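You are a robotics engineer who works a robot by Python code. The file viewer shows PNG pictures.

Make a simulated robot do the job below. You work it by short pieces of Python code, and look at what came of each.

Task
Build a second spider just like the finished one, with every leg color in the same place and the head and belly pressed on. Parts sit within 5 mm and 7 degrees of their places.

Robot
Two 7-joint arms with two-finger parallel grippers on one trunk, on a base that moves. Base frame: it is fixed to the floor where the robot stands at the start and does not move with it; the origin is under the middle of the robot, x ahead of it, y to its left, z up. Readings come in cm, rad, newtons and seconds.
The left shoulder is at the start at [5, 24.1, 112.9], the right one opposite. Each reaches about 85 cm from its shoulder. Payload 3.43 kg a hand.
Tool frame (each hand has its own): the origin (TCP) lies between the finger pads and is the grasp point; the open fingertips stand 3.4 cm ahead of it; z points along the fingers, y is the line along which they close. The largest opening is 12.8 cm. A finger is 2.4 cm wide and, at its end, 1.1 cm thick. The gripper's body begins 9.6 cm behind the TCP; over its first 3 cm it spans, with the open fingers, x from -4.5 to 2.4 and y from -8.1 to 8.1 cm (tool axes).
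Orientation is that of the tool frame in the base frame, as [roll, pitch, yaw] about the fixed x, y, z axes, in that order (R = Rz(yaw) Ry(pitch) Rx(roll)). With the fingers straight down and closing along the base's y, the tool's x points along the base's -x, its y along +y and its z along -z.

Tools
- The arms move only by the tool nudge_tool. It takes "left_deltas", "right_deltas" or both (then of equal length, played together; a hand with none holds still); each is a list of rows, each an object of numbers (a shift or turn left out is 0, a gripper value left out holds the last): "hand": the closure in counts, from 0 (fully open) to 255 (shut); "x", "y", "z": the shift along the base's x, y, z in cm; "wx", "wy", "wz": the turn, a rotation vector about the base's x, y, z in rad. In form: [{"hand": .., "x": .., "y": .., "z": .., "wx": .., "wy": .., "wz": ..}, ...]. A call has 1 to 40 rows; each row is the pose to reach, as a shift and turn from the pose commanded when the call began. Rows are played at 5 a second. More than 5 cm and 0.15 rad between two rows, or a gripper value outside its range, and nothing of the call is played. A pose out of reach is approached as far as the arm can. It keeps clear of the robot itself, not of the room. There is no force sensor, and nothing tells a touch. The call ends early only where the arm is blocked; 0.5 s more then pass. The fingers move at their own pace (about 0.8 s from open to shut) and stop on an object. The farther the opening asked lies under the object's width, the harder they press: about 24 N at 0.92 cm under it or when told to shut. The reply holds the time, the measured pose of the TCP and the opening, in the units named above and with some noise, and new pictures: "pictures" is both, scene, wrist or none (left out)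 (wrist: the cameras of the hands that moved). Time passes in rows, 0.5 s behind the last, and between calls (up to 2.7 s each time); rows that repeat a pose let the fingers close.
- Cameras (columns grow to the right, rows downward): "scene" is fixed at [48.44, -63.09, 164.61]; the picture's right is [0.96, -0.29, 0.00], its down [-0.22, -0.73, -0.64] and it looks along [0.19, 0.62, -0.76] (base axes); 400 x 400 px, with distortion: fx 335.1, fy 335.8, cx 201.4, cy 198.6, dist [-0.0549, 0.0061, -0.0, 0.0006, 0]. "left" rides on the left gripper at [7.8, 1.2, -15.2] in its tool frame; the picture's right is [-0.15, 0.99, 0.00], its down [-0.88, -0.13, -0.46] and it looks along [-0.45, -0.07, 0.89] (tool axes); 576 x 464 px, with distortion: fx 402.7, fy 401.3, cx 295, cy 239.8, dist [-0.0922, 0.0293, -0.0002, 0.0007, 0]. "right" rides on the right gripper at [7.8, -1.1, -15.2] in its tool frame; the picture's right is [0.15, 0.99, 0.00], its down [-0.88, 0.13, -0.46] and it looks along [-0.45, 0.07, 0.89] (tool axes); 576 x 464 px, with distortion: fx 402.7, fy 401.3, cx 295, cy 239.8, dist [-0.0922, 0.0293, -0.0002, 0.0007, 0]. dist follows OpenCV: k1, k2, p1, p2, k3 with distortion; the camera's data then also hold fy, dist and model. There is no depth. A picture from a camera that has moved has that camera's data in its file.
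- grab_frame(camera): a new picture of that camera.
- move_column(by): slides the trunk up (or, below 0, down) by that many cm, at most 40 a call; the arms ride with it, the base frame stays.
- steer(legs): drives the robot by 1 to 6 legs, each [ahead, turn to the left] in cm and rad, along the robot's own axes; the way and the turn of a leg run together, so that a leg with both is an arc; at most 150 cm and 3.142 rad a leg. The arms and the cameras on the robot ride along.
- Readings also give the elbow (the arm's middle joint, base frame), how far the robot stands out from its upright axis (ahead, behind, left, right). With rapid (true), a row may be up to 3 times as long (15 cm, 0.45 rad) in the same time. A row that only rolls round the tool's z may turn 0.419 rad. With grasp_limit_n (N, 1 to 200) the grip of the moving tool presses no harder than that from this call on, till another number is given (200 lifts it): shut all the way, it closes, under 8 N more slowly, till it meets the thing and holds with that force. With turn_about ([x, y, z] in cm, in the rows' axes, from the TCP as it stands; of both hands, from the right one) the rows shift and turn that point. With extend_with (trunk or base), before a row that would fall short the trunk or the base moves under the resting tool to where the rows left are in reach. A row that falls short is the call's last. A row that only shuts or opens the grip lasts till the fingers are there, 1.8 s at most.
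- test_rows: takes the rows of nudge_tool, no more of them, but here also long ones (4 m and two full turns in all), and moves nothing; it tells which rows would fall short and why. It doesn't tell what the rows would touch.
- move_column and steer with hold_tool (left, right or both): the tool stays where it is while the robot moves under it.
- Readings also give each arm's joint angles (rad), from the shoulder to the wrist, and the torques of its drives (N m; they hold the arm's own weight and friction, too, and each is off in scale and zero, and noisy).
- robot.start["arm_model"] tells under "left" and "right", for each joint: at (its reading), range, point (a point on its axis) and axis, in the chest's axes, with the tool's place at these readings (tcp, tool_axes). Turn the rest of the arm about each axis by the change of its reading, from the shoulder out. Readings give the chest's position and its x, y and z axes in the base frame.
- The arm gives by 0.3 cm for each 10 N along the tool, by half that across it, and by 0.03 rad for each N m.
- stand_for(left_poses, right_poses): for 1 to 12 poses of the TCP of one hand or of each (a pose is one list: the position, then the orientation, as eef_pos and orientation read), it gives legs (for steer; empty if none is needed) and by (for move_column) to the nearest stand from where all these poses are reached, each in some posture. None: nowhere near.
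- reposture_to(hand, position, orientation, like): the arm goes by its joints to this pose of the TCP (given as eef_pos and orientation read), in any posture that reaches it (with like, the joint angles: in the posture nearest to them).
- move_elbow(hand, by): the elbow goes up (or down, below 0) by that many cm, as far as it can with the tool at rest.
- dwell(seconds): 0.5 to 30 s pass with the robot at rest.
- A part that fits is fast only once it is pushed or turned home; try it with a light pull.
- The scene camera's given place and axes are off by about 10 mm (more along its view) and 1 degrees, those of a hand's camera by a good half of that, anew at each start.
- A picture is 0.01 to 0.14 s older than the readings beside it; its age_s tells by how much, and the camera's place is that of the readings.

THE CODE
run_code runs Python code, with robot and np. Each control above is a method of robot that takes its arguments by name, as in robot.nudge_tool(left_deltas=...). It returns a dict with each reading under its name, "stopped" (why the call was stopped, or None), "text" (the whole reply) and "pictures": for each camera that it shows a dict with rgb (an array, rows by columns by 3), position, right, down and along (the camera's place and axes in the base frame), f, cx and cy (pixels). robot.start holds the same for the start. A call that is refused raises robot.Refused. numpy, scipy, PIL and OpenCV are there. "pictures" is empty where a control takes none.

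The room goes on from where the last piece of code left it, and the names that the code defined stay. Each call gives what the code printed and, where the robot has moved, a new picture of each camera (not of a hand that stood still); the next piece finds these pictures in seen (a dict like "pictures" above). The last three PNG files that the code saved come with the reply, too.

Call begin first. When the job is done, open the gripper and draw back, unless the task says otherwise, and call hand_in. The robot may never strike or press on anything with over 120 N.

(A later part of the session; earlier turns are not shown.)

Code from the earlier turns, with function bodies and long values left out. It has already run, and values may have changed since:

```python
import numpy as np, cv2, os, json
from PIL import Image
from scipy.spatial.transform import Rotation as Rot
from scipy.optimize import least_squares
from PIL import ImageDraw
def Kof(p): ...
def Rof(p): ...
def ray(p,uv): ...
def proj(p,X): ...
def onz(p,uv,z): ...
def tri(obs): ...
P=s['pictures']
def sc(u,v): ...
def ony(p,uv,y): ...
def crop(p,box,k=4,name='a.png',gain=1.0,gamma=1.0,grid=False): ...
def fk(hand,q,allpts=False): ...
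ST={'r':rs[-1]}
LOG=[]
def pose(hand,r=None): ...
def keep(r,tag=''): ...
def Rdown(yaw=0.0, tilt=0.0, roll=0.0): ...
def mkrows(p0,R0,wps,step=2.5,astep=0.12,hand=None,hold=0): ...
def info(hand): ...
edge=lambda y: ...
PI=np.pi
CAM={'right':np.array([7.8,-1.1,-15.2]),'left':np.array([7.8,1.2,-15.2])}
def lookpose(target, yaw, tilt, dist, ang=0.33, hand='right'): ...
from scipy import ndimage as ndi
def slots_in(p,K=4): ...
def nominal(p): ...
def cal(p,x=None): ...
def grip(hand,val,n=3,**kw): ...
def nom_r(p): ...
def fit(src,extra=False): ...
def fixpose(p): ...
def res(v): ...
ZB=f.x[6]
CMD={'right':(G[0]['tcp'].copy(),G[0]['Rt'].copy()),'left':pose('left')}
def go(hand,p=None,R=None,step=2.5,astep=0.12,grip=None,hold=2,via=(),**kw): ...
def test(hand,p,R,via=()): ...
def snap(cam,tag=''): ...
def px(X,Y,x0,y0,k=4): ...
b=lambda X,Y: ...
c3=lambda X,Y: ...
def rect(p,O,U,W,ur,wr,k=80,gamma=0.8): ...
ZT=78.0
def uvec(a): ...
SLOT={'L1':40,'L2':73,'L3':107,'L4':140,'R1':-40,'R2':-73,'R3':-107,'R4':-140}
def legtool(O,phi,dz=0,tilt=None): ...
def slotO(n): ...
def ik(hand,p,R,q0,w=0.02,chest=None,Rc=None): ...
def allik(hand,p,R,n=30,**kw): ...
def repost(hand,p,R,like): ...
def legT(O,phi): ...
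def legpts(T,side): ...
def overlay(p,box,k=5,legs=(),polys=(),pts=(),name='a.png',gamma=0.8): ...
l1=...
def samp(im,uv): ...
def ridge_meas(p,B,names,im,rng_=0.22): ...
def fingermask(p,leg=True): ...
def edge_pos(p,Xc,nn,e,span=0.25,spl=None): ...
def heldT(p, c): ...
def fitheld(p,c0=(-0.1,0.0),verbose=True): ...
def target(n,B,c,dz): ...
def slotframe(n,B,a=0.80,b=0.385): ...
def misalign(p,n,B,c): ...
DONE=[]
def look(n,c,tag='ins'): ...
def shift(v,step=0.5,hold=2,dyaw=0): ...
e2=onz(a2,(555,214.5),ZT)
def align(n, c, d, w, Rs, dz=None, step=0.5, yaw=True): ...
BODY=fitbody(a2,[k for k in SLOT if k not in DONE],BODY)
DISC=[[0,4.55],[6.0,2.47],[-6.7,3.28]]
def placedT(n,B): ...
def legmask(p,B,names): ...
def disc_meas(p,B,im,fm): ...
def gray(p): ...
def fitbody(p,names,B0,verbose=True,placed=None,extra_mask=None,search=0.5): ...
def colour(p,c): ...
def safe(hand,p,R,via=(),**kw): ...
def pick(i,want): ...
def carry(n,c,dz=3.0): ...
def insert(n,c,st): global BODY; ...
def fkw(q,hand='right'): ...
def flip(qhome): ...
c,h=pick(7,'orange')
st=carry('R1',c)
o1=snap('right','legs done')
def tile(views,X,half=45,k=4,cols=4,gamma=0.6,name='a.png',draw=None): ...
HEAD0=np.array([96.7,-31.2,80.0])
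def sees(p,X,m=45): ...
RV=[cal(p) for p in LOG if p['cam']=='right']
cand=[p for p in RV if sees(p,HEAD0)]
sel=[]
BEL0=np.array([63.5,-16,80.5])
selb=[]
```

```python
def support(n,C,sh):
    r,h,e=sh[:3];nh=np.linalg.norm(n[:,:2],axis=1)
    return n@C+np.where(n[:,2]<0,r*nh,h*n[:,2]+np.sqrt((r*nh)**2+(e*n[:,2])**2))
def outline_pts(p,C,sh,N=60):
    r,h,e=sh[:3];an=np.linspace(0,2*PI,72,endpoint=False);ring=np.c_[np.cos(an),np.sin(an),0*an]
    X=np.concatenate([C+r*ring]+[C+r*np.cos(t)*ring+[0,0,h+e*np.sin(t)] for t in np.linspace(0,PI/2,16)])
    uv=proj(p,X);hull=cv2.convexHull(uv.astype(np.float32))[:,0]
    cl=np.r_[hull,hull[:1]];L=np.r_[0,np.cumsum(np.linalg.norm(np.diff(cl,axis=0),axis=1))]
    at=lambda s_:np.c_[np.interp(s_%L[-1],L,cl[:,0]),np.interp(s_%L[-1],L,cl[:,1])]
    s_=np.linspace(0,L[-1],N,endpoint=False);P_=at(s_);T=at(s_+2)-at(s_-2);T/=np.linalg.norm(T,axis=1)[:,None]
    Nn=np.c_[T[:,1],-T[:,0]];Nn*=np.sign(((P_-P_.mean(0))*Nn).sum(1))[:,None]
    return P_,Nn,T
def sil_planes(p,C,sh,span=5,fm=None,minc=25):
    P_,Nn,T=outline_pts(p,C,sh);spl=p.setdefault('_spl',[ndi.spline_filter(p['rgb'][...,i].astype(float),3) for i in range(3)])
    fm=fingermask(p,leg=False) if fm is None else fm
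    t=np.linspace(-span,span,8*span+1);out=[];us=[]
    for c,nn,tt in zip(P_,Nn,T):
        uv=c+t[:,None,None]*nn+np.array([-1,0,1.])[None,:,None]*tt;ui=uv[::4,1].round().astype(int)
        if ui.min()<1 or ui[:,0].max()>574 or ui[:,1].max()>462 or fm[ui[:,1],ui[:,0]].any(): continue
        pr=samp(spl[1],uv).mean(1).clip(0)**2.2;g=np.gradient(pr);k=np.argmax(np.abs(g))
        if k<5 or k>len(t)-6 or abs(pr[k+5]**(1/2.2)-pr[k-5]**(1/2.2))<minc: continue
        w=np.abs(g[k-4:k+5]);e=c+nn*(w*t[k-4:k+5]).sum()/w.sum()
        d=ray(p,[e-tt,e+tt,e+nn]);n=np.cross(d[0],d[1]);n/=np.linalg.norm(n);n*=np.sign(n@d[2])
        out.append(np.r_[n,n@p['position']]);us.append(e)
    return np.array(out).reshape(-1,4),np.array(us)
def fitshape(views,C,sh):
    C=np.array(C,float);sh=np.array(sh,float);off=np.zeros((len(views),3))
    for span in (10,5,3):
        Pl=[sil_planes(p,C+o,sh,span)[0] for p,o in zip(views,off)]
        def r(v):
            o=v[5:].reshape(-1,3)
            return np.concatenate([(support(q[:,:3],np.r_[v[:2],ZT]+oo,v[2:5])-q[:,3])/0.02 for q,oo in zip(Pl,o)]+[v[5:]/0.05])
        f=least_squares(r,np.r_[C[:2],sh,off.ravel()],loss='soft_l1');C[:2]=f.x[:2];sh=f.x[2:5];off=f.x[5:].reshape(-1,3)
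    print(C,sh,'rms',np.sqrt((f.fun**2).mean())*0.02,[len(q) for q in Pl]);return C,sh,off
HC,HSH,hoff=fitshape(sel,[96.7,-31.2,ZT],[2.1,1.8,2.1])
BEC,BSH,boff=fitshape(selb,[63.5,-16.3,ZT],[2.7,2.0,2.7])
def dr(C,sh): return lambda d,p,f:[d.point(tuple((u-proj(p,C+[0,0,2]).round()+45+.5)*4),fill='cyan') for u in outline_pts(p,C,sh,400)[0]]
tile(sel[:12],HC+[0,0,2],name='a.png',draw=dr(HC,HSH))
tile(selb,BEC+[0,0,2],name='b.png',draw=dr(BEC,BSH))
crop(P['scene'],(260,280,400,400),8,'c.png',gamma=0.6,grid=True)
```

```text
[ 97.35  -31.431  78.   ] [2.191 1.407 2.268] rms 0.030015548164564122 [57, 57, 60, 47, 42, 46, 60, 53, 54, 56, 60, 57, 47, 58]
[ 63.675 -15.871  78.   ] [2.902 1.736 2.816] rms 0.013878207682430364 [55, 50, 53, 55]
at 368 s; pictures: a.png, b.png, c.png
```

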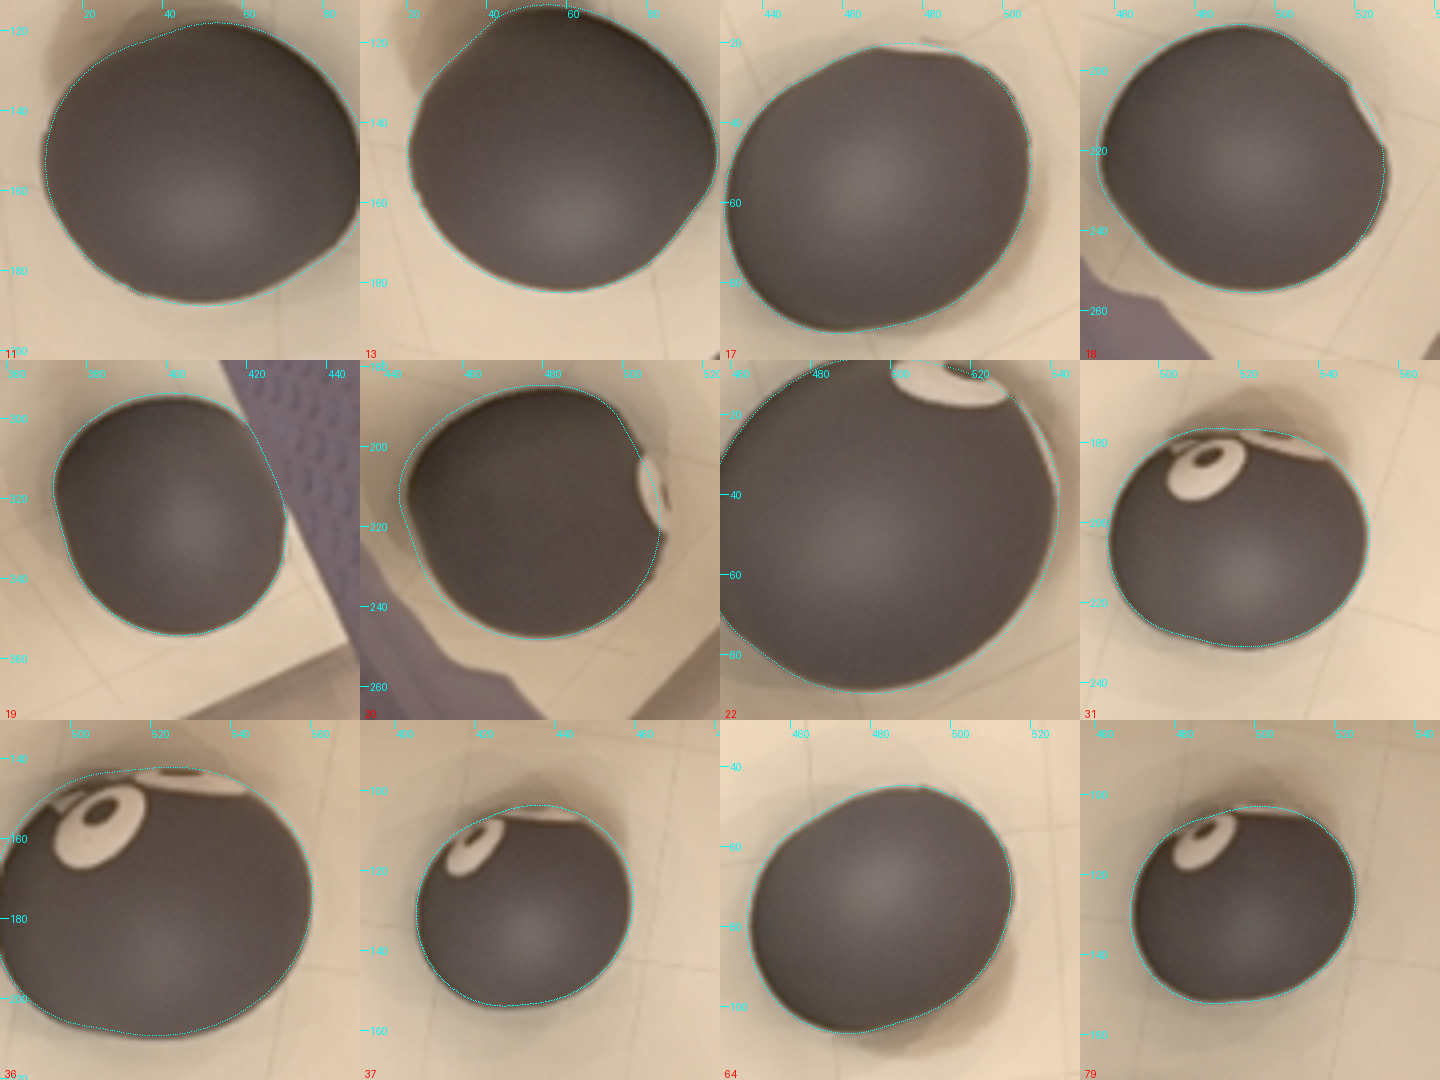

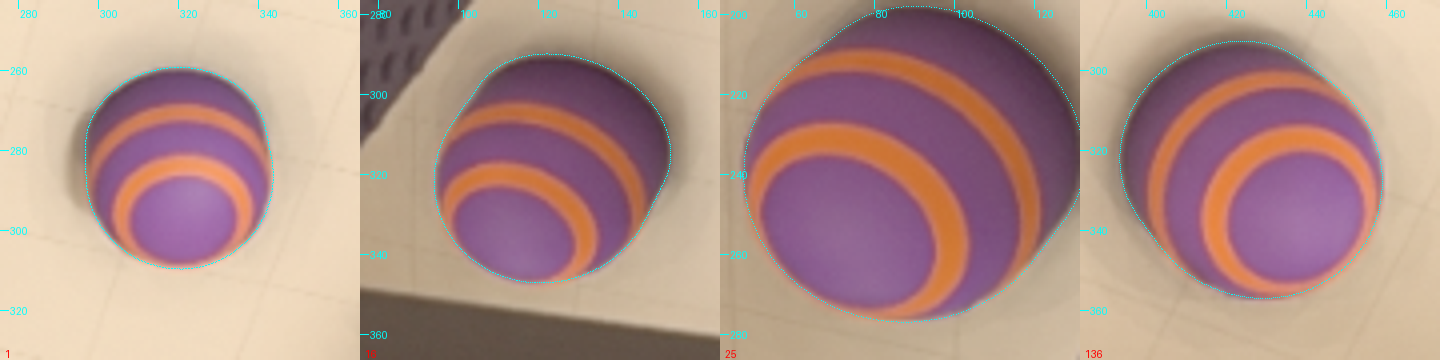

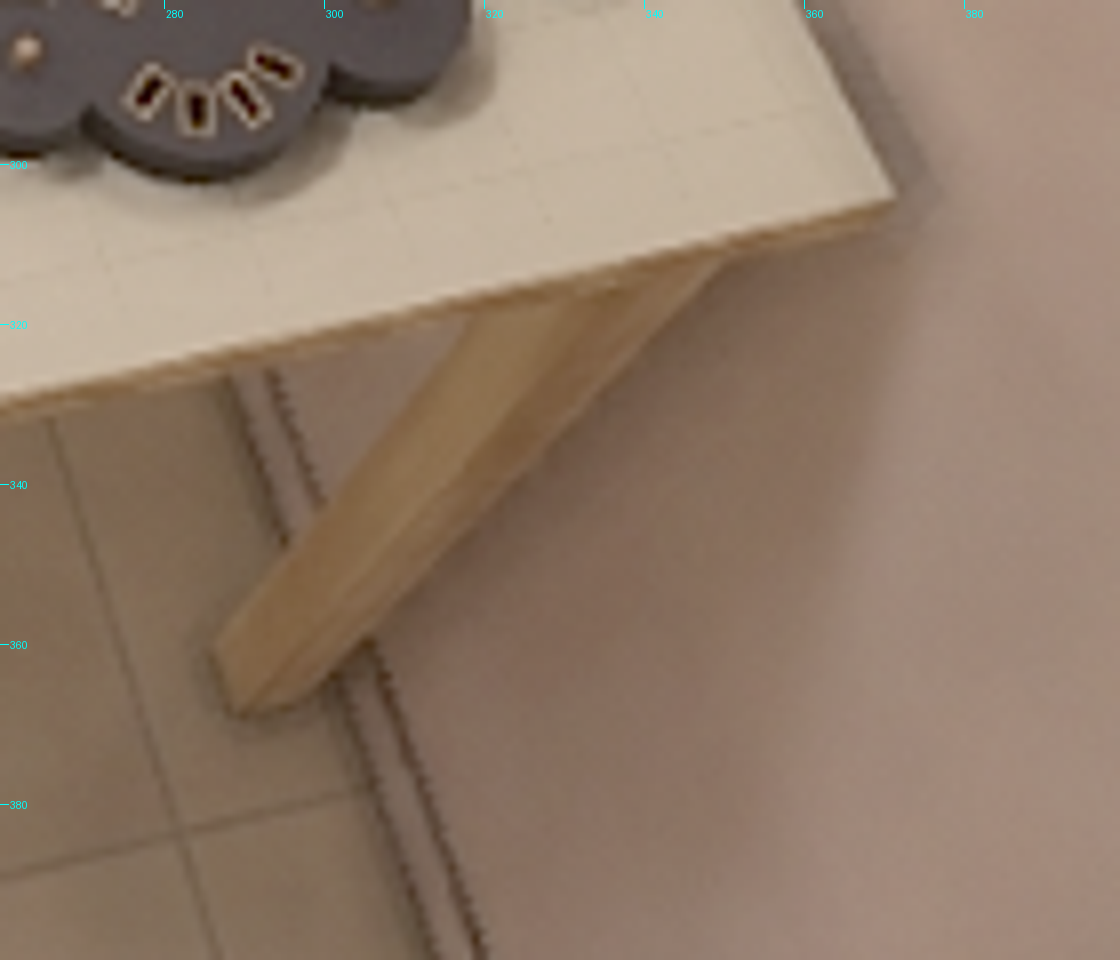

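```python
for uv in [(305.5,378),(313.5,399),(288,327)]: print('baseboard',onz(P['scene'],uv,0))
print('table corner scene',onz(P['scene'],(371,304.5),78),'true',e2)
print('wall foot in wrist views');
for p_,uv in [(LOG[9],(505,37)),(LOG[8],(505,37))]: pass
yb=BODY[2]-PI/2
PEGB=lambda B:np.array([B[0],B[1],B[3]])+DISC[2][0]*uvec(B[2])
PEGH=lambda B:np.array([B[0],B[1],B[3]])+DISC[1][0]*uvec(B[2])
q=np.array(ST['r']['right_joint angles']);ch=np.array(ST['r']['chest position'])
for up in (0,9):
    print('trunk',up)
    for name,p_,R_ in [('belly pick',BEC+[0,0,3.75],Rdown(yb)),('belly pick hi',BEC+[0,0,13],Rdown(yb)),('belly pick hi2',BEC+[6,0,20],Rdown(yb)),('belly put',PEGB(BODY)+[0,0,3.75],Rdown(yb)),('belly put hi',PEGB(BODY)+[0,0,16],Rdown(yb)),('head put',PEGH(BODY)+[0,0,3.75],Rdown(yb)),('head put hi',PEGH(BODY)+[0,0,16],Rdown(yb)),('head put b',PEGH(BODY)+[0,0,3.75],Rdown(yb+PI)),('head pick',HC+[0,0,3.75],Rdown(np.radians(22),0)),('head pick',HC+[0,0,3.75],Rdown(np.radians(-68),0))]:
        q_=q.copy();q_[6]=-0.5 if name!='head put b' else 2.5
        if name=='head pick': q_[6]=1.0
        print('  ',name,*ik('right',p_,R_,q_,chest=ch+[0,0,up]))
```

```text
baseboard [102.926 -44.778   0.   ]
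baseboard [102.303 -53.467   0.   ]
baseboard [105.553 -21.45    0.   ]
table corner scene [102.766 -42.614  78.   ] true [102.406 -44.121  78.   ]
wall foot in wrist views
trunk 0
   belly pick [ 1.767  1.471 -2.136  2.513  1.313 -1.348 -0.061] 1.7472108791967431 4.440892098500626e-16 4
   belly pick hi [ 2.275  1.486 -2.181  2.513  1.729 -1.595 -0.113] 2.6026276785897786 4.440892098500626e-16 4
   belly pick hi2 [ 2.235  1.412 -1.889  2.363  1.885 -1.735 -0.164] 0.0022430158040927218 0.1505988023284348 4
   belly put [ 1.364  1.355 -1.466  1.543  1.53  -1.472 -0.937] 8.327346552671342e-05 0.5347285793944341 6
   belly put hi [ 2.073  1.327 -1.945  1.522  1.683 -1.691 -0.944] 0.000292665051671584 0.31573969695120185 6
   head put [ 0.374  1.753 -0.649  2.088  1.589 -1.255 -0.7  ] 0.000178903241213925 0.424880050228853 4
   head put hi [ 0.356  1.954 -0.338  2.067  1.908 -1.439 -0.783] 0.00015158771169920316 0.4467587433711606 4
   head put b [ 0.354  1.758 -0.632  2.088  1.593 -1.248  2.441] 0.000258839842484364 0.4251669552711288 4
   head pick [ 1.399  1.065 -1.536  0.993  1.564 -1.429 -0.156] 0.00010047293109833614 0.5781153763261226 6
   head pick [ 1.399  1.065 -1.536  0.993  1.564 -1.429  1.414] 9.662994932552588e-05 0.5780621983610945 6
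trunk 9
   belly pick [ 0.606  1.391 -1.307  2.428  0.924 -1.263 -0.006] 0.006831217685140429 0.08495802157430621 4
   belly pick hi [ 1.784  1.472 -2.141  2.513  1.326 -1.354 -0.065] 1.8123619564065252 4.440892098500626e-16 4
   belly pick hi2 [ 1.509  1.464 -1.498  2.421  1.575 -1.583 -0.167] 0.006380208894857189 0.09187746663567875 4
   belly put [ 0.968  1.276 -1.234  1.454  1.43  -1.31  -0.957] 4.212117606717543e-05 0.6968404325931099 6
   belly put hi [ 1.546  1.365 -1.582  1.553  1.566 -1.534 -0.935] 0.00011260765694752699 0.4727039792063159 6
   head put [ 0.459  1.584 -0.935  1.996  1.373 -1.134 -0.664] 0.00010794362577475373 0.5176572475179864 4
   head put hi [ 0.368  1.812 -0.565  2.099  1.676 -1.298 -0.719] 0.00019113834320109698 0.4137790996122743 4
   head put b [ 0.484  1.584 -0.96   1.995  1.373 -1.135  2.477] 0.0002254530511226347 0.5179373298111198 4
   head pick [ 1.11   0.957 -1.303  0.835  1.453 -1.313 -0.226] 0.00011481589800170359 0.6945291232167428 6
   head pick [ 1.109  0.957 -1.299  0.835  1.45  -1.314  1.345] 0.00010927139802737011 0.6934146817732159 6
at 368 s; pictures: none, as the robot has not moved
```

```python
def fitround(p,C,sh,freez=False,span=(6,3,3),verbose=True,fm=None):
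    C=np.array(C,float);z0=C[2]
    for sp in span:
        q,us=sil_planes(p,C,sh,sp,fm)
        f=least_squares(lambda v:np.r_[(support(q[:,:3],v,sh)-q[:,3])/0.015,(v[2]-z0)/(0.3 if freez else 0.001)],C,loss='soft_l1');C=f.x
    if verbose: print('round',C,'n',len(q),'rms %.3f'%(0.015*np.sqrt((f.fun[:-1]**2).mean())))
    return C,us
def showround(p,C,sh,us=(),half=80,k=5,name='a.png',gamma=0.65,polys=(),pts=()):
    c=proj(p,C+[0,0,1.8]).round().astype(int);box=(c[0]-half,c[1]-half,c[0]+half,c[1]+half)
    I=overlay(p,box,k,name=None,gamma=gamma,polys=polys,pts=pts);d=ImageDraw.Draw(I)
    for u in outline_pts(p,C,sh,300)[0]: d.point(tuple((u-box[:2]+.5)*k),fill='cyan')
    for u in us: v=(u-box[:2]+.5)*k;d.ellipse([v[0]-1.5,v[1]-1.5,v[0]+1.5,v[1]+1.5],fill='red')
    if name:I.save(name)
    return I
Y1=np.radians(-6);R1_=Rdown(Y1,0.2)
ph=HC+[0,0,1.2]-R1_[:,2]*2.8
print(ph)
safe('right',[88,-28,99],Rdown(1.0,0.0),grip=120,hold=0)
safe('right',ph+[-3,0,14],R1_,hold=0)
safe('right',ph+[0,0,7],R1_,step=2,hold=3);info('right')
k1=snap('right','head hover');Ck,us=fitround(k1,HC,HSH);showround(k1,Ck,HSH,us)
```

```text
[ 96.796 -31.373  81.944]
right [96.81, -31.37, 88.89] [-3.14, 0.202, 3.039] w 6.83 q [1.656, 1.264, -1.716, 1.36, 1.508, -1.339, 0.511] elbow [63.77, -40.71, 113.37] chest [32.48, 5.32, 112.92]
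round [ 97.36  -31.377  78.   ] n 59 rms 0.018
at 375 s; pictures: scene, right, a.png
```

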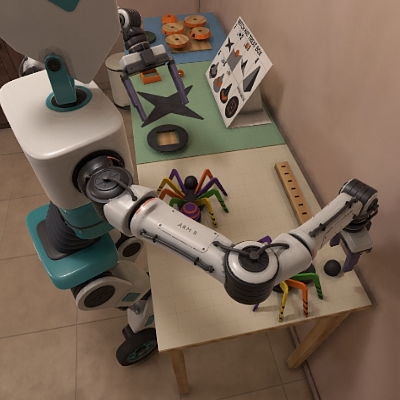

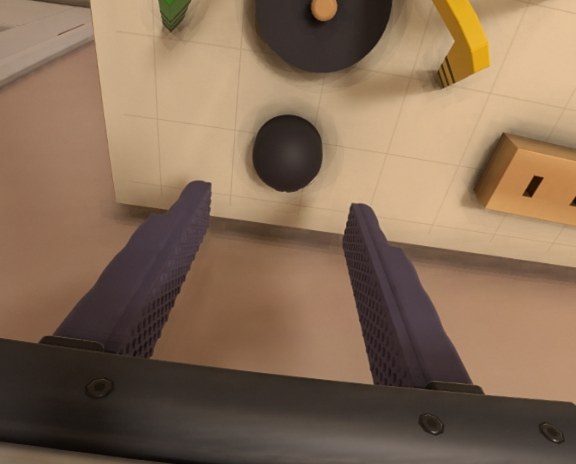

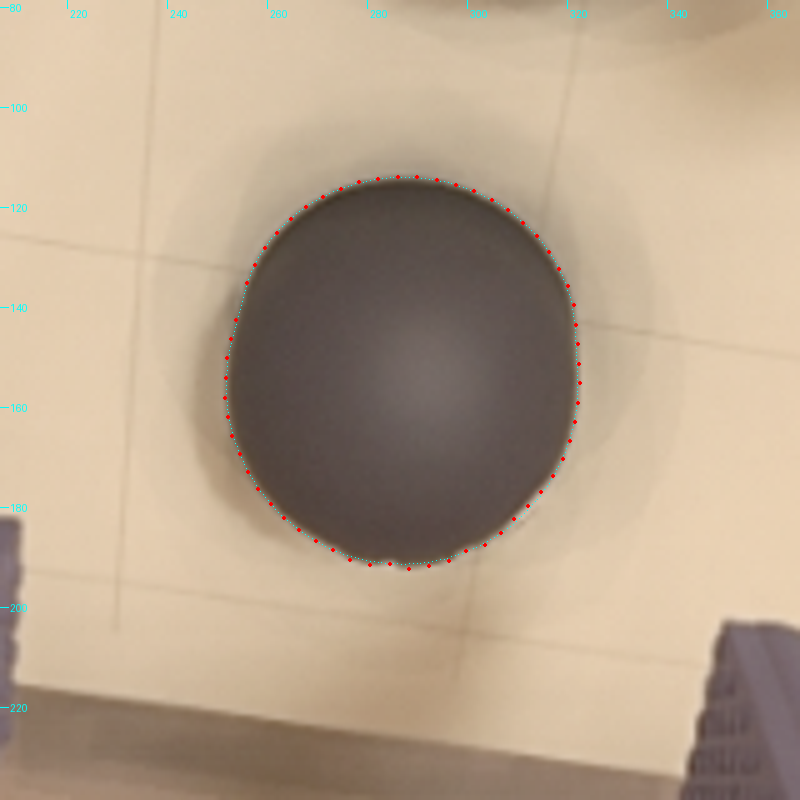

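```python
ph=ph+np.r_[(Ck-HC)[:2]*0.6,0]
safe('right',ph,R1_,step=1.2,hold=3)
k2=snap('right','head pre');Ck,us=fitround(k2,HC,HSH);loc=k2['Rt'].T@(Ck+[0,0,1.2]-k2['tcp']);print('in tool',loc)
assert abs(loc[1])<0.3
if abs(loc[1])>0.06: shift(R1_[:,1]*loc[1])
grip('right',255,5,grasp_limit_n=15);info('right')
k3=snap('right','head closed')
pg=CMD['right'][0].copy()
go('right',pg+[0,0,2],R1_,step=0.7,hold=0);safe('right',pg+[-1,0,14],R1_,step=2);info('right')
k4=snap('right','head up')
M=Image.new('RGB',(1600,800))
for i,h in enumerate((k3,k4)): M.paste(crop(h,(200,100,360,260),5,None,gamma=0.6,grid=True),(800*i,0))
M.save('a.png')
```

```text
round [ 97.367 -31.374  78.   ] n 60 rms 0.011
in tool [-0.042  0.105  2.811]
right [96.73, -31.34, 81.92] [-3.141, 0.202, 3.039] w 4.31 q [1.506, 1.236, -1.745, 1.328, 1.501, -1.161, 0.527] elbow [64.22, -40.16, 112.09] chest [32.57, 5.33, 113.11]
right [95.75, -31.2, 96.1] [-3.141, 0.202, 3.039] w 4.31 q [1.801, 1.281, -1.67, 1.398, 1.513, -1.525, 0.515] elbow [63.28, -40.63, 115.33] chest [32.45, 5.49, 112.86]
at 383 s; pictures: scene, right, a.png
```

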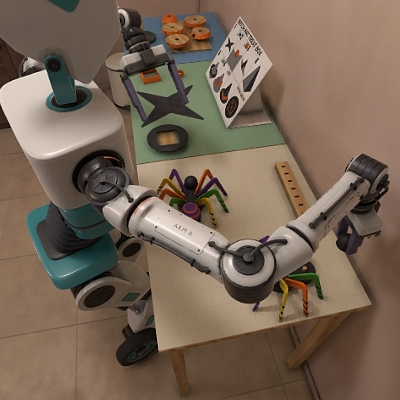

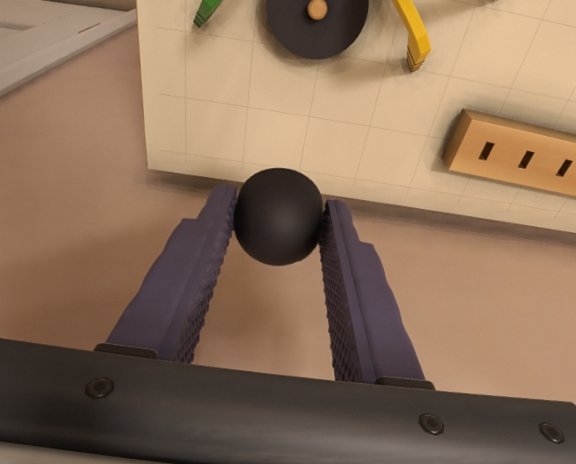

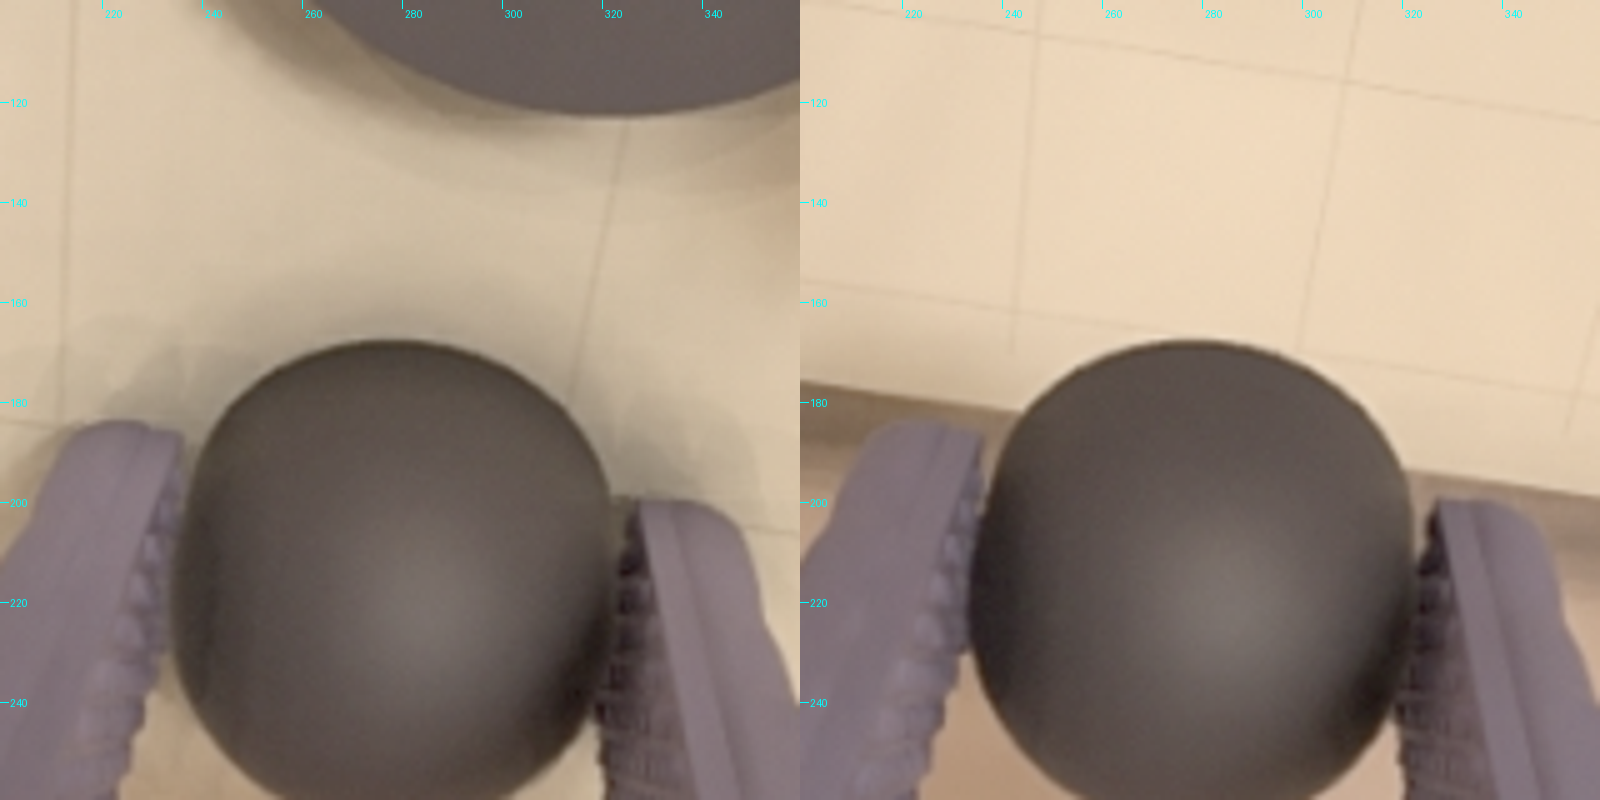

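```python
MID=np.array([87.5,-4,ZT]);dY=np.radians(148)
R2_=Rdown(Y1+dY,0.2);pm=MID+Rot.from_euler('z',dY).as_matrix()@(pg-HC)
safe('right',[88,-20,97],Rdown(Y1+0.8,0.2),hold=0)
safe('right',pm+[0,0,11],R2_,hold=1);info('right')
safe('right',pm+[0,0,1],R2_,step=1.5,hold=1)
go('right',pm+[0,0,-0.05],R2_,step=0.25,hold=3);info('right')
grip('right',120,4,grasp_limit_n=200)
k5=snap('right','head set');Cm,us=fitround(k5,MID,HSH)
safe('right',pm+[0,0,10],R2_,step=2);grip('right',0,3)
E=[]
for yaw,t,d in [(1.0,0.2,26),(0.4,0.35,25),(-0.15,0.35,25),(-0.7,0.35,25)]:
    p_,R_=lookpose(Cm+[0,0,2],yaw,t,d);print(p_,p_+R_@CAM['right'],test('right',p_,R_))
```

```text
right [87.76, -4.48, 93.06] [3.14, 0.2, -0.66] w 4.31 q [1.658, 0.831, -1.609, 1.464, 1.826, -1.597, -1.541] elbow [72.15, -30.33, 114.84] chest [32.43, 5.3, 113.19]
right [87.9, -4.57, 81.84] [3.142, 0.201, -0.662] w 4.31 q [1.459, 0.812, -1.667, 1.428, 1.723, -1.384, -1.592] elbow [72.33, -30.02, 110.76] chest [32.47, 5.48, 113.46]
round [87.514 -4.214 78.   ] n 56 rms 0.011
[86.175 -6.3   89.086] [ 81.338 -15.868 102.433] every row is in reach
[84.585 -5.453 87.835] [ 73.464 -11.349  99.439] every row is in reach
[84.37  -3.739 87.835] [71.807 -2.952 99.439] every row is in reach
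[85.082 -2.165 87.835] [74.783  5.072 99.439] right hand would fall short: row 13, 14, 15, 16, 17, 18, 19, 20, 21, 22 (row 13: joint 7 at its end (1 is at the shoulder); short by 0.2 cm and 0.122 rad; another posture of the arm reaches the last pose; with extend_with the robot looks for a place from which the rows are in reach)
at 397 s; pictures: scene, right
```

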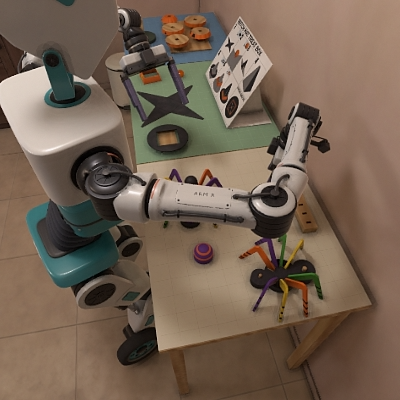

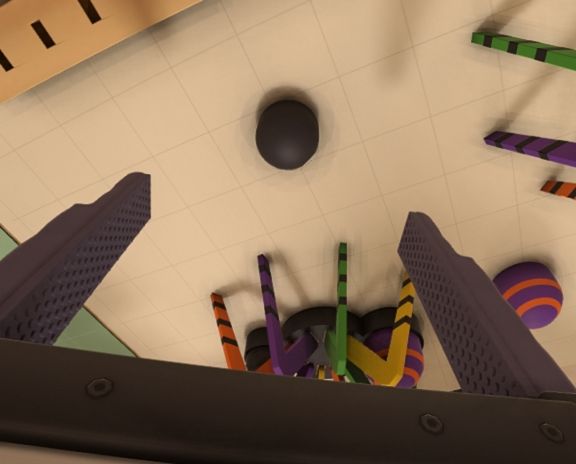

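```python
E=[]
for yaw,t,d in [(0.9,0.3,27),(0.3,0.4,27),(-0.25,0.4,27)]:
    p_,R_=lookpose(Cm+[0,0,2],yaw,t,d);safe('right',p_,R_,hold=3);E.append(snap('right','eyes'));info('right')
tile(E,Cm+[0,0,2],half=45,k=6,cols=3,name='a.png')
```

```text
right [85.11, -7.25, 89.62] [-3.14, 0.303, -2.24] w 12.79 q [1.515, 1.182, -1.578, 1.995, 1.459, -1.23, 0.227] elbow [65.71, -38.94, 113.09] chest [32.33, 5.31, 114.34]
right [82.8, -5.52, 89.17] [3.142, 0.402, -2.84] w 12.79 q [1.515, 1.121, -1.634, 2.213, 1.117, -1.319, 1.157] elbow [67.08, -37.48, 113.08] chest [32.33, 5.31, 114.37]
right [82.89, -2.94, 89.2] [3.137, 0.402, 2.89] w 12.79 q [1.515, 0.85, -1.621, 2.115, 1.101, -1.609, 1.826] elbow [72.29, -30.99, 112.99] chest [32.51, 5.37, 114.23]
at 404 s; pictures: scene, right, a.png
```

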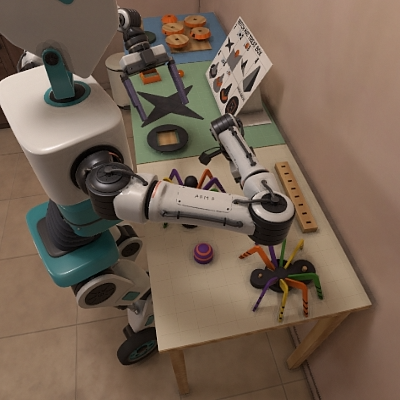

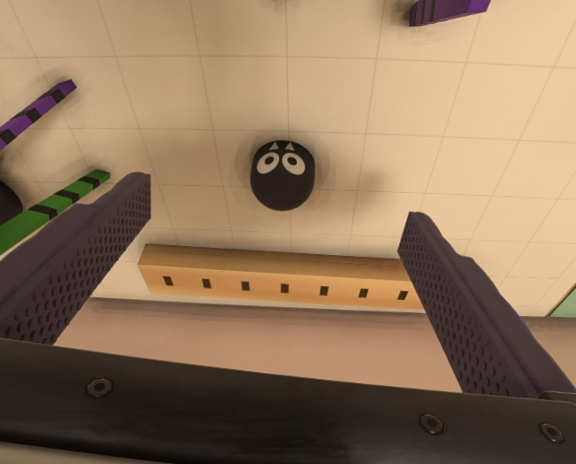

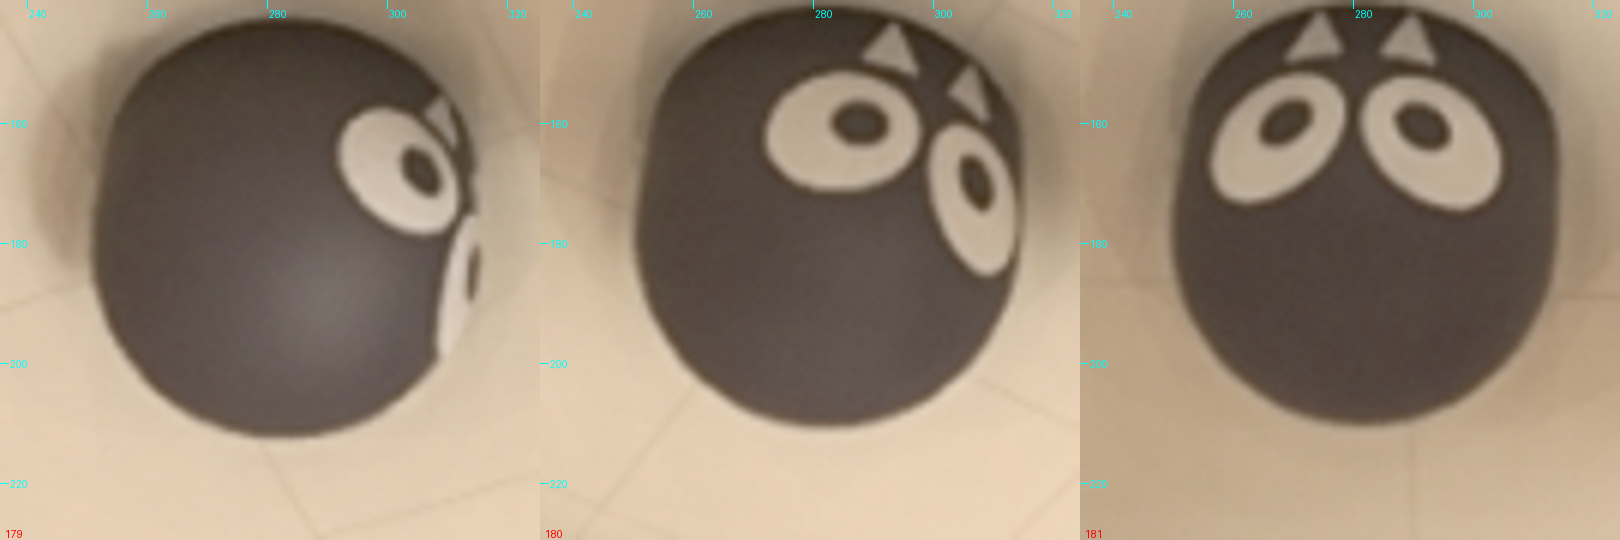

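```python
def onhead(p,uv,C,sh,grow=0.08):
    d=ray(p,uv);t=np.arange(10,60,0.005);X=p['position']+t[:,None]*d-C
    rr=np.sqrt((X[:,0]**2+X[:,1]**2)+np.clip(X[:,2]-sh[1],0,None)**2*(sh[0]/sh[2])**2)
    k=np.argmax(rr<sh[0]+grow);return X[k],np.degrees(np.arctan2(X[k,1],X[k,0]))%360
def tpx(p,i,X,Y,Cc,half=45,k=6):
    c=proj(p,Cc).round().astype(int);return np.array([(X-i*2*half*k)/k+c[0]-half-.5,Y/k+c[1]-half-.5])
pts={1:[(860,122),(976,183),(893,50),(970,95)],2:[(1286,122),(1422,126),(1317,40),(1410,43)]}
for i in (1,2):
    Ci,_=fitround(E[i],Cm,HSH)
    o=[onhead(E[i],tpx(E[i],i,*u,Cm+[0,0,2]),Ci,HSH,g) for u,g in zip(pts[i],(.08,.08,.03,.03))]
    print([(x.round(2),round(a_,1)) for x,a_ in o],(o[0][1]+o[1][1])/2,(o[2][1]+o[3][1])/2)
safe('right',[86,-14,100],Rdown(0.8,0.1),hold=0)
REFH=np.array([65.2,10.7,82.3])
pl,Rl=lookpose(REFH,np.radians(264),0.4,30,hand='left');print(pl,pl+Rl@CAM['left'])
safe('left',pl,Rl,hold=3);lr=snap('left','ref head');info('left')
crop(lr,(150,100,450,350),4,'a.png',gamma=0.6,grid=True)
```

```text
round [87.407 -4.137 78.   ] n 57 rms 0.028
[(array([-2.12, -0.52,  2.04]), np.float64(193.7)), (array([-1.97,  0.92,  2.07]), np.float64(155.1)), (array([-2.2 , -0.26,  0.73]), np.float64(186.7)), (array([-2.1 ,  0.73,  0.8 ]), np.float64(160.8))] 174.3933070158262 173.75278588038827
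round [87.455 -4.143 78.   ] n 60 rms 0.010
[(array([-2.13, -0.5 ,  2.05]), np.float64(193.2)), (array([-1.97,  0.93,  2.05]), np.float64(154.8)), (array([-2.2 , -0.27,  0.75]), np.float64(187.0)), (array([-2.09,  0.73,  0.75]), np.float64(160.7))] 173.97789084556373 173.8554120058113
[65.922 17.565 93.693] [ 68.485  30.471 104.655]
left [66.02, 17.37, 93.56] [3.141, 0.404, 1.466] w 12.79 q [2.107, 0.45, -2.133, 1.974, -0.878, 0.833, 2.279] elbow [50.81, 48.3, 127.56] chest [32.45, 5.41, 113.85]
at 409 s; pictures: scene, right, left, a.png
```

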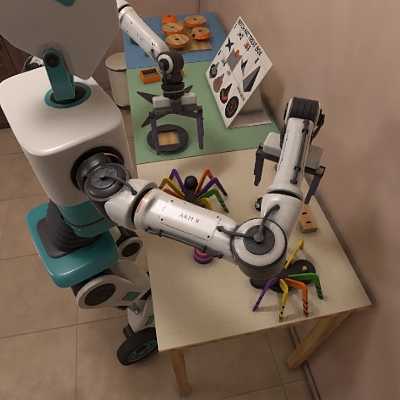

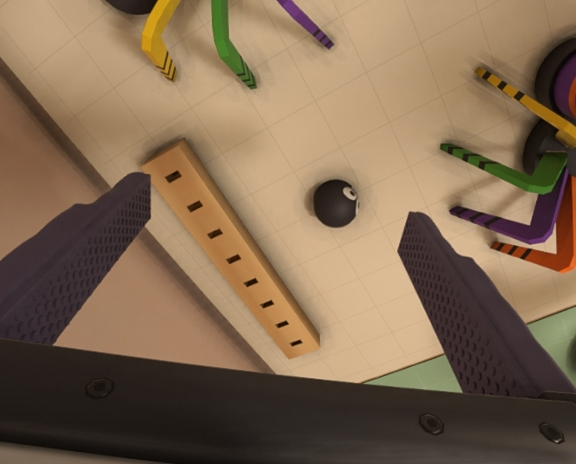

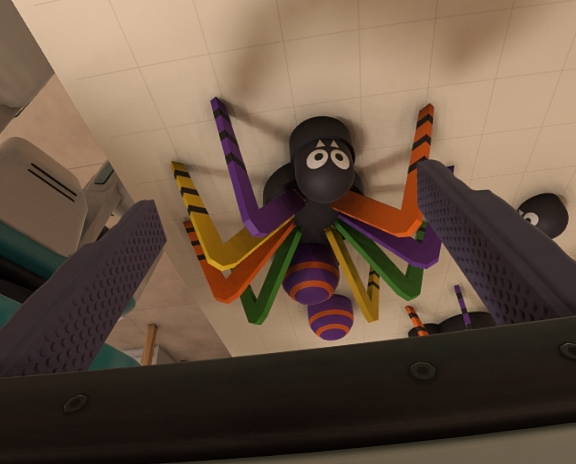

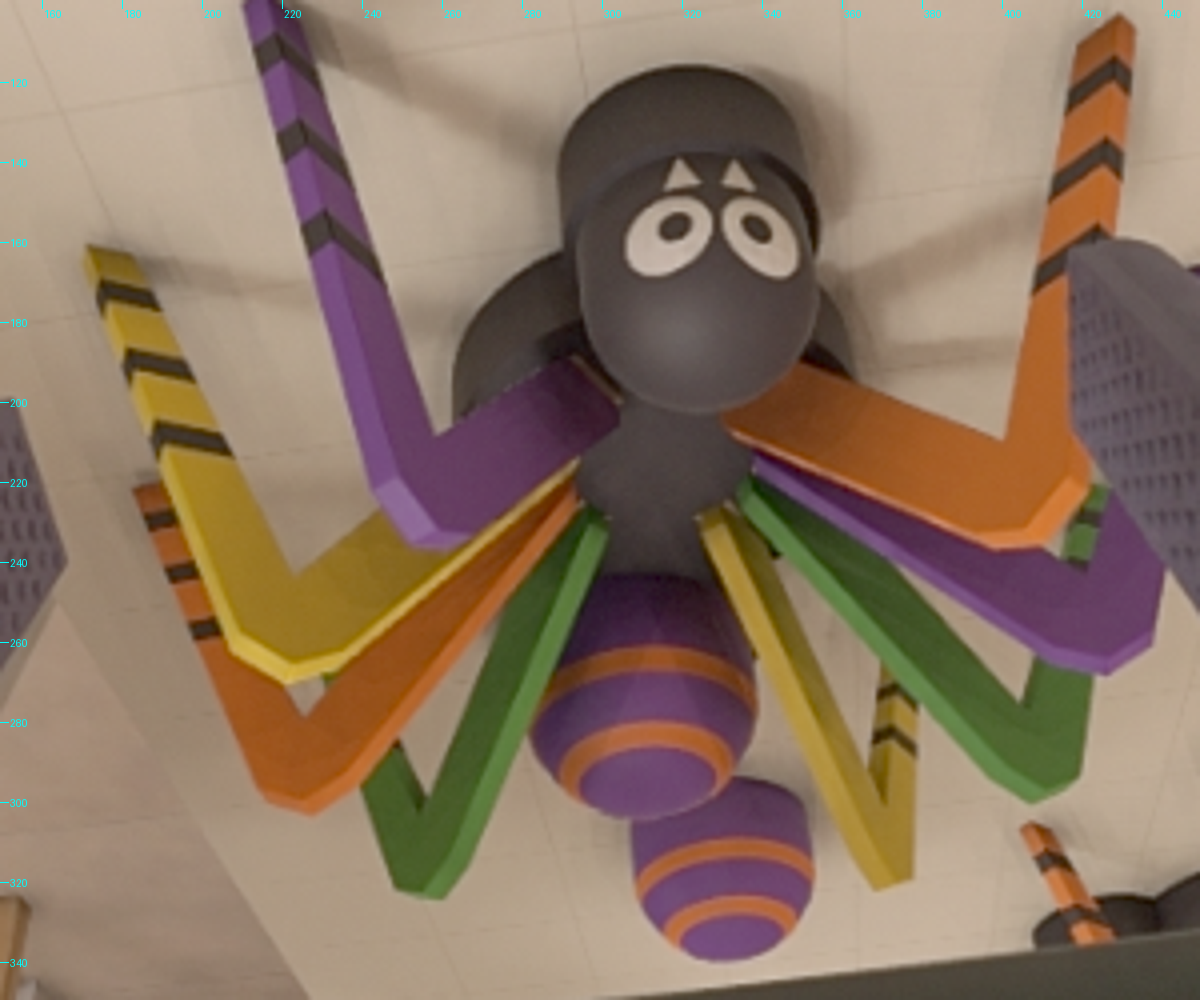

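```python
f4=lambda X,Y:px(X,Y,150,100)
pa_,pb_=onz(lr,f4(675,227),ZB+2.05),onz(lr,f4(757,228),ZB+2.05)
fa,fb=onz(lr,(215,99),78.1),onz(lr,(430,104),78.1)
ka,kb=onz(lr,f4(430,545),87.78),onz(lr,f4(995,545),87.78)
az=lambda v:np.degrees(np.arctan2(v[1],v[0]))
print('ref eyes',az(pb_-pa_)+90,np.linalg.norm(pb_-pa_),'ref body',az(fb-fa)+90,az(kb-ka)+90)
safe('left',[60,24,108],Rdown(1.5*PI+0.3,0.6))
HM=np.array([87.48,-4.17,ZT]);PSI=np.radians(174.0)
R3_=Rdown(PSI-PI/2);GZ=3.4+0.35
safe('right',HM+[0,0,GZ+7],R3_,grip=120,hold=3);info('right')
k1=snap('right','head hover2');Ck,us=fitround(k1,HM,HSH);showround(k1,Ck,HSH,us)
```

```text
ref eyes 72.9494635523308 1.427843476371983 ref body 73.00310718519911 72.36760716172886
right [87.58, -4.06, 88.69] [-3.142, 0.001, -1.675] w 6.76 q [1.531, 0.824, -1.583, 1.623, 1.543, -1.531, -0.365] elbow [72.11, -29.93, 113.56] chest [32.42, 5.26, 114.47]
round [87.455 -4.086 78.   ] n 55 rms 0.032
at 413 s; pictures: scene, right, left, a.png
```

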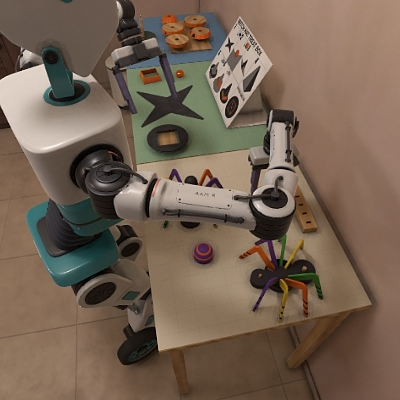

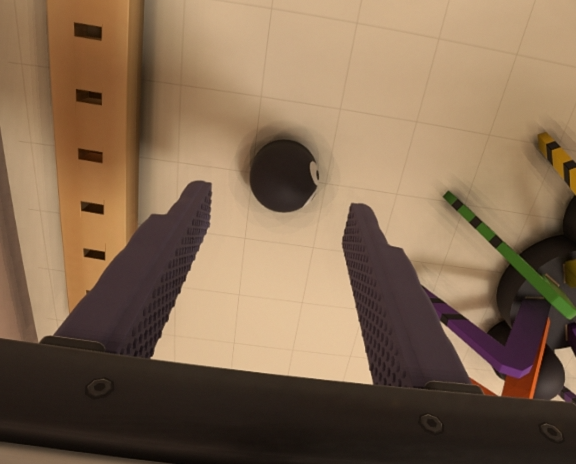

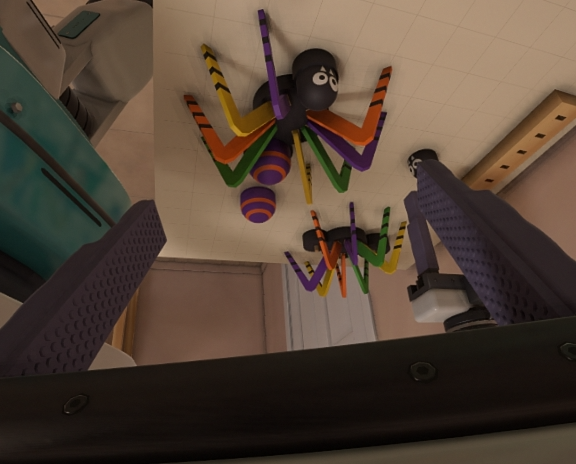

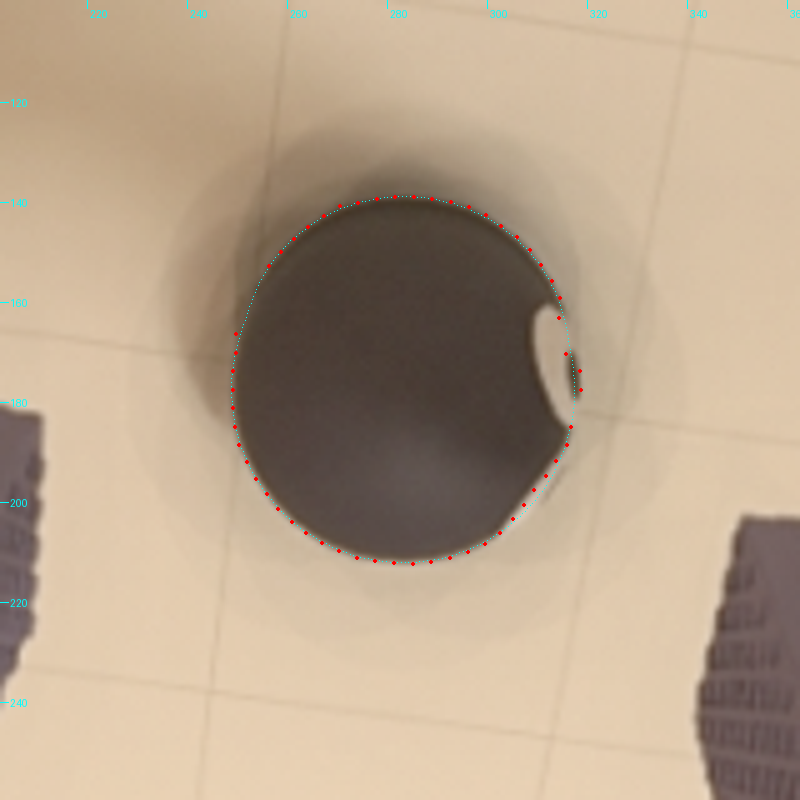

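```python
def intool(p,C): return p['Rt'].T@(C-p['tcp'])
def toolview(p):
    # the picture in a frame that rides with the (vertical) tool: origin TCP, z up
    q=dict(p);q['tcp']=np.zeros(3);q['Rt']=Rdown(0);q.pop('_spl',None);return cal(q)
def gripround(C,sh,R,open_):
    p=C+[0,0,GZ]
    safe('right',p,R,step=1.2,hold=3,grip=open_)
    k=snap('right','pre');Ck,us=fitround(k,C,sh);Cf,_=fitround(k,C,sh,freez=True);loc=intool(k,Ck);print('in tool',loc,intool(k,Cf))
    assert abs(loc[1])<0.3 and abs(loc[0])<0.3
    if abs(loc[1])>0.05: shift(R[:,1]*loc[1])
    grip('right',255,2,grasp_limit_n=8);grip('right',255,3,grasp_limit_n=200);info('right')
    p=CMD['right'][0].copy();k3=snap('right','closed')
    go('right',p+[0,0,2],R,step=0.7,hold=0);safe('right',p+[0,0,7],R,step=1.5)
    k4=snap('right','up');t=toolview(k4);c0=Rdown(0)@loc;c0[1]=0
    c1,us=fitround(toolview(k3),c0,sh,span=(4,3,3));c1,us=fitround(t,c0,sh,span=(4,3,3));c2,_=fitround(t,c0,sh,freez=True,span=(4,3,3))
    showround(t,c1,sh,us,half=85)
    return c1,c2
cHd,cHd2=gripround(np.r_[(HM[:2]+Ck[:2])/2,ZT],HSH,R3_,120)
```

```text
round [87.442 -4.104 78.   ] n 43 rms 0.023
round [87.44  -4.121 78.037] n 43 rms 0.023
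in tool [-0.089  0.038  3.729] [-0.072  0.038  3.692]
right [87.42, -4.19, 81.78] [-3.142, 0.001, -1.675] w 4.31 q [1.401, 0.805, -1.616, 1.587, 1.45, -1.405, -0.372] elbow [72.22, -29.45, 110.63] chest [32.42, 5.26, 114.47]
round [ 0.092  0.022 -3.729] n 29 rms 0.008
round [ 0.094  0.021 -3.729] n 35 rms 0.009
round [ 0.085  0.021 -3.709] n 35 rms 0.008
at 420 s; pictures: scene, right, a.png
```

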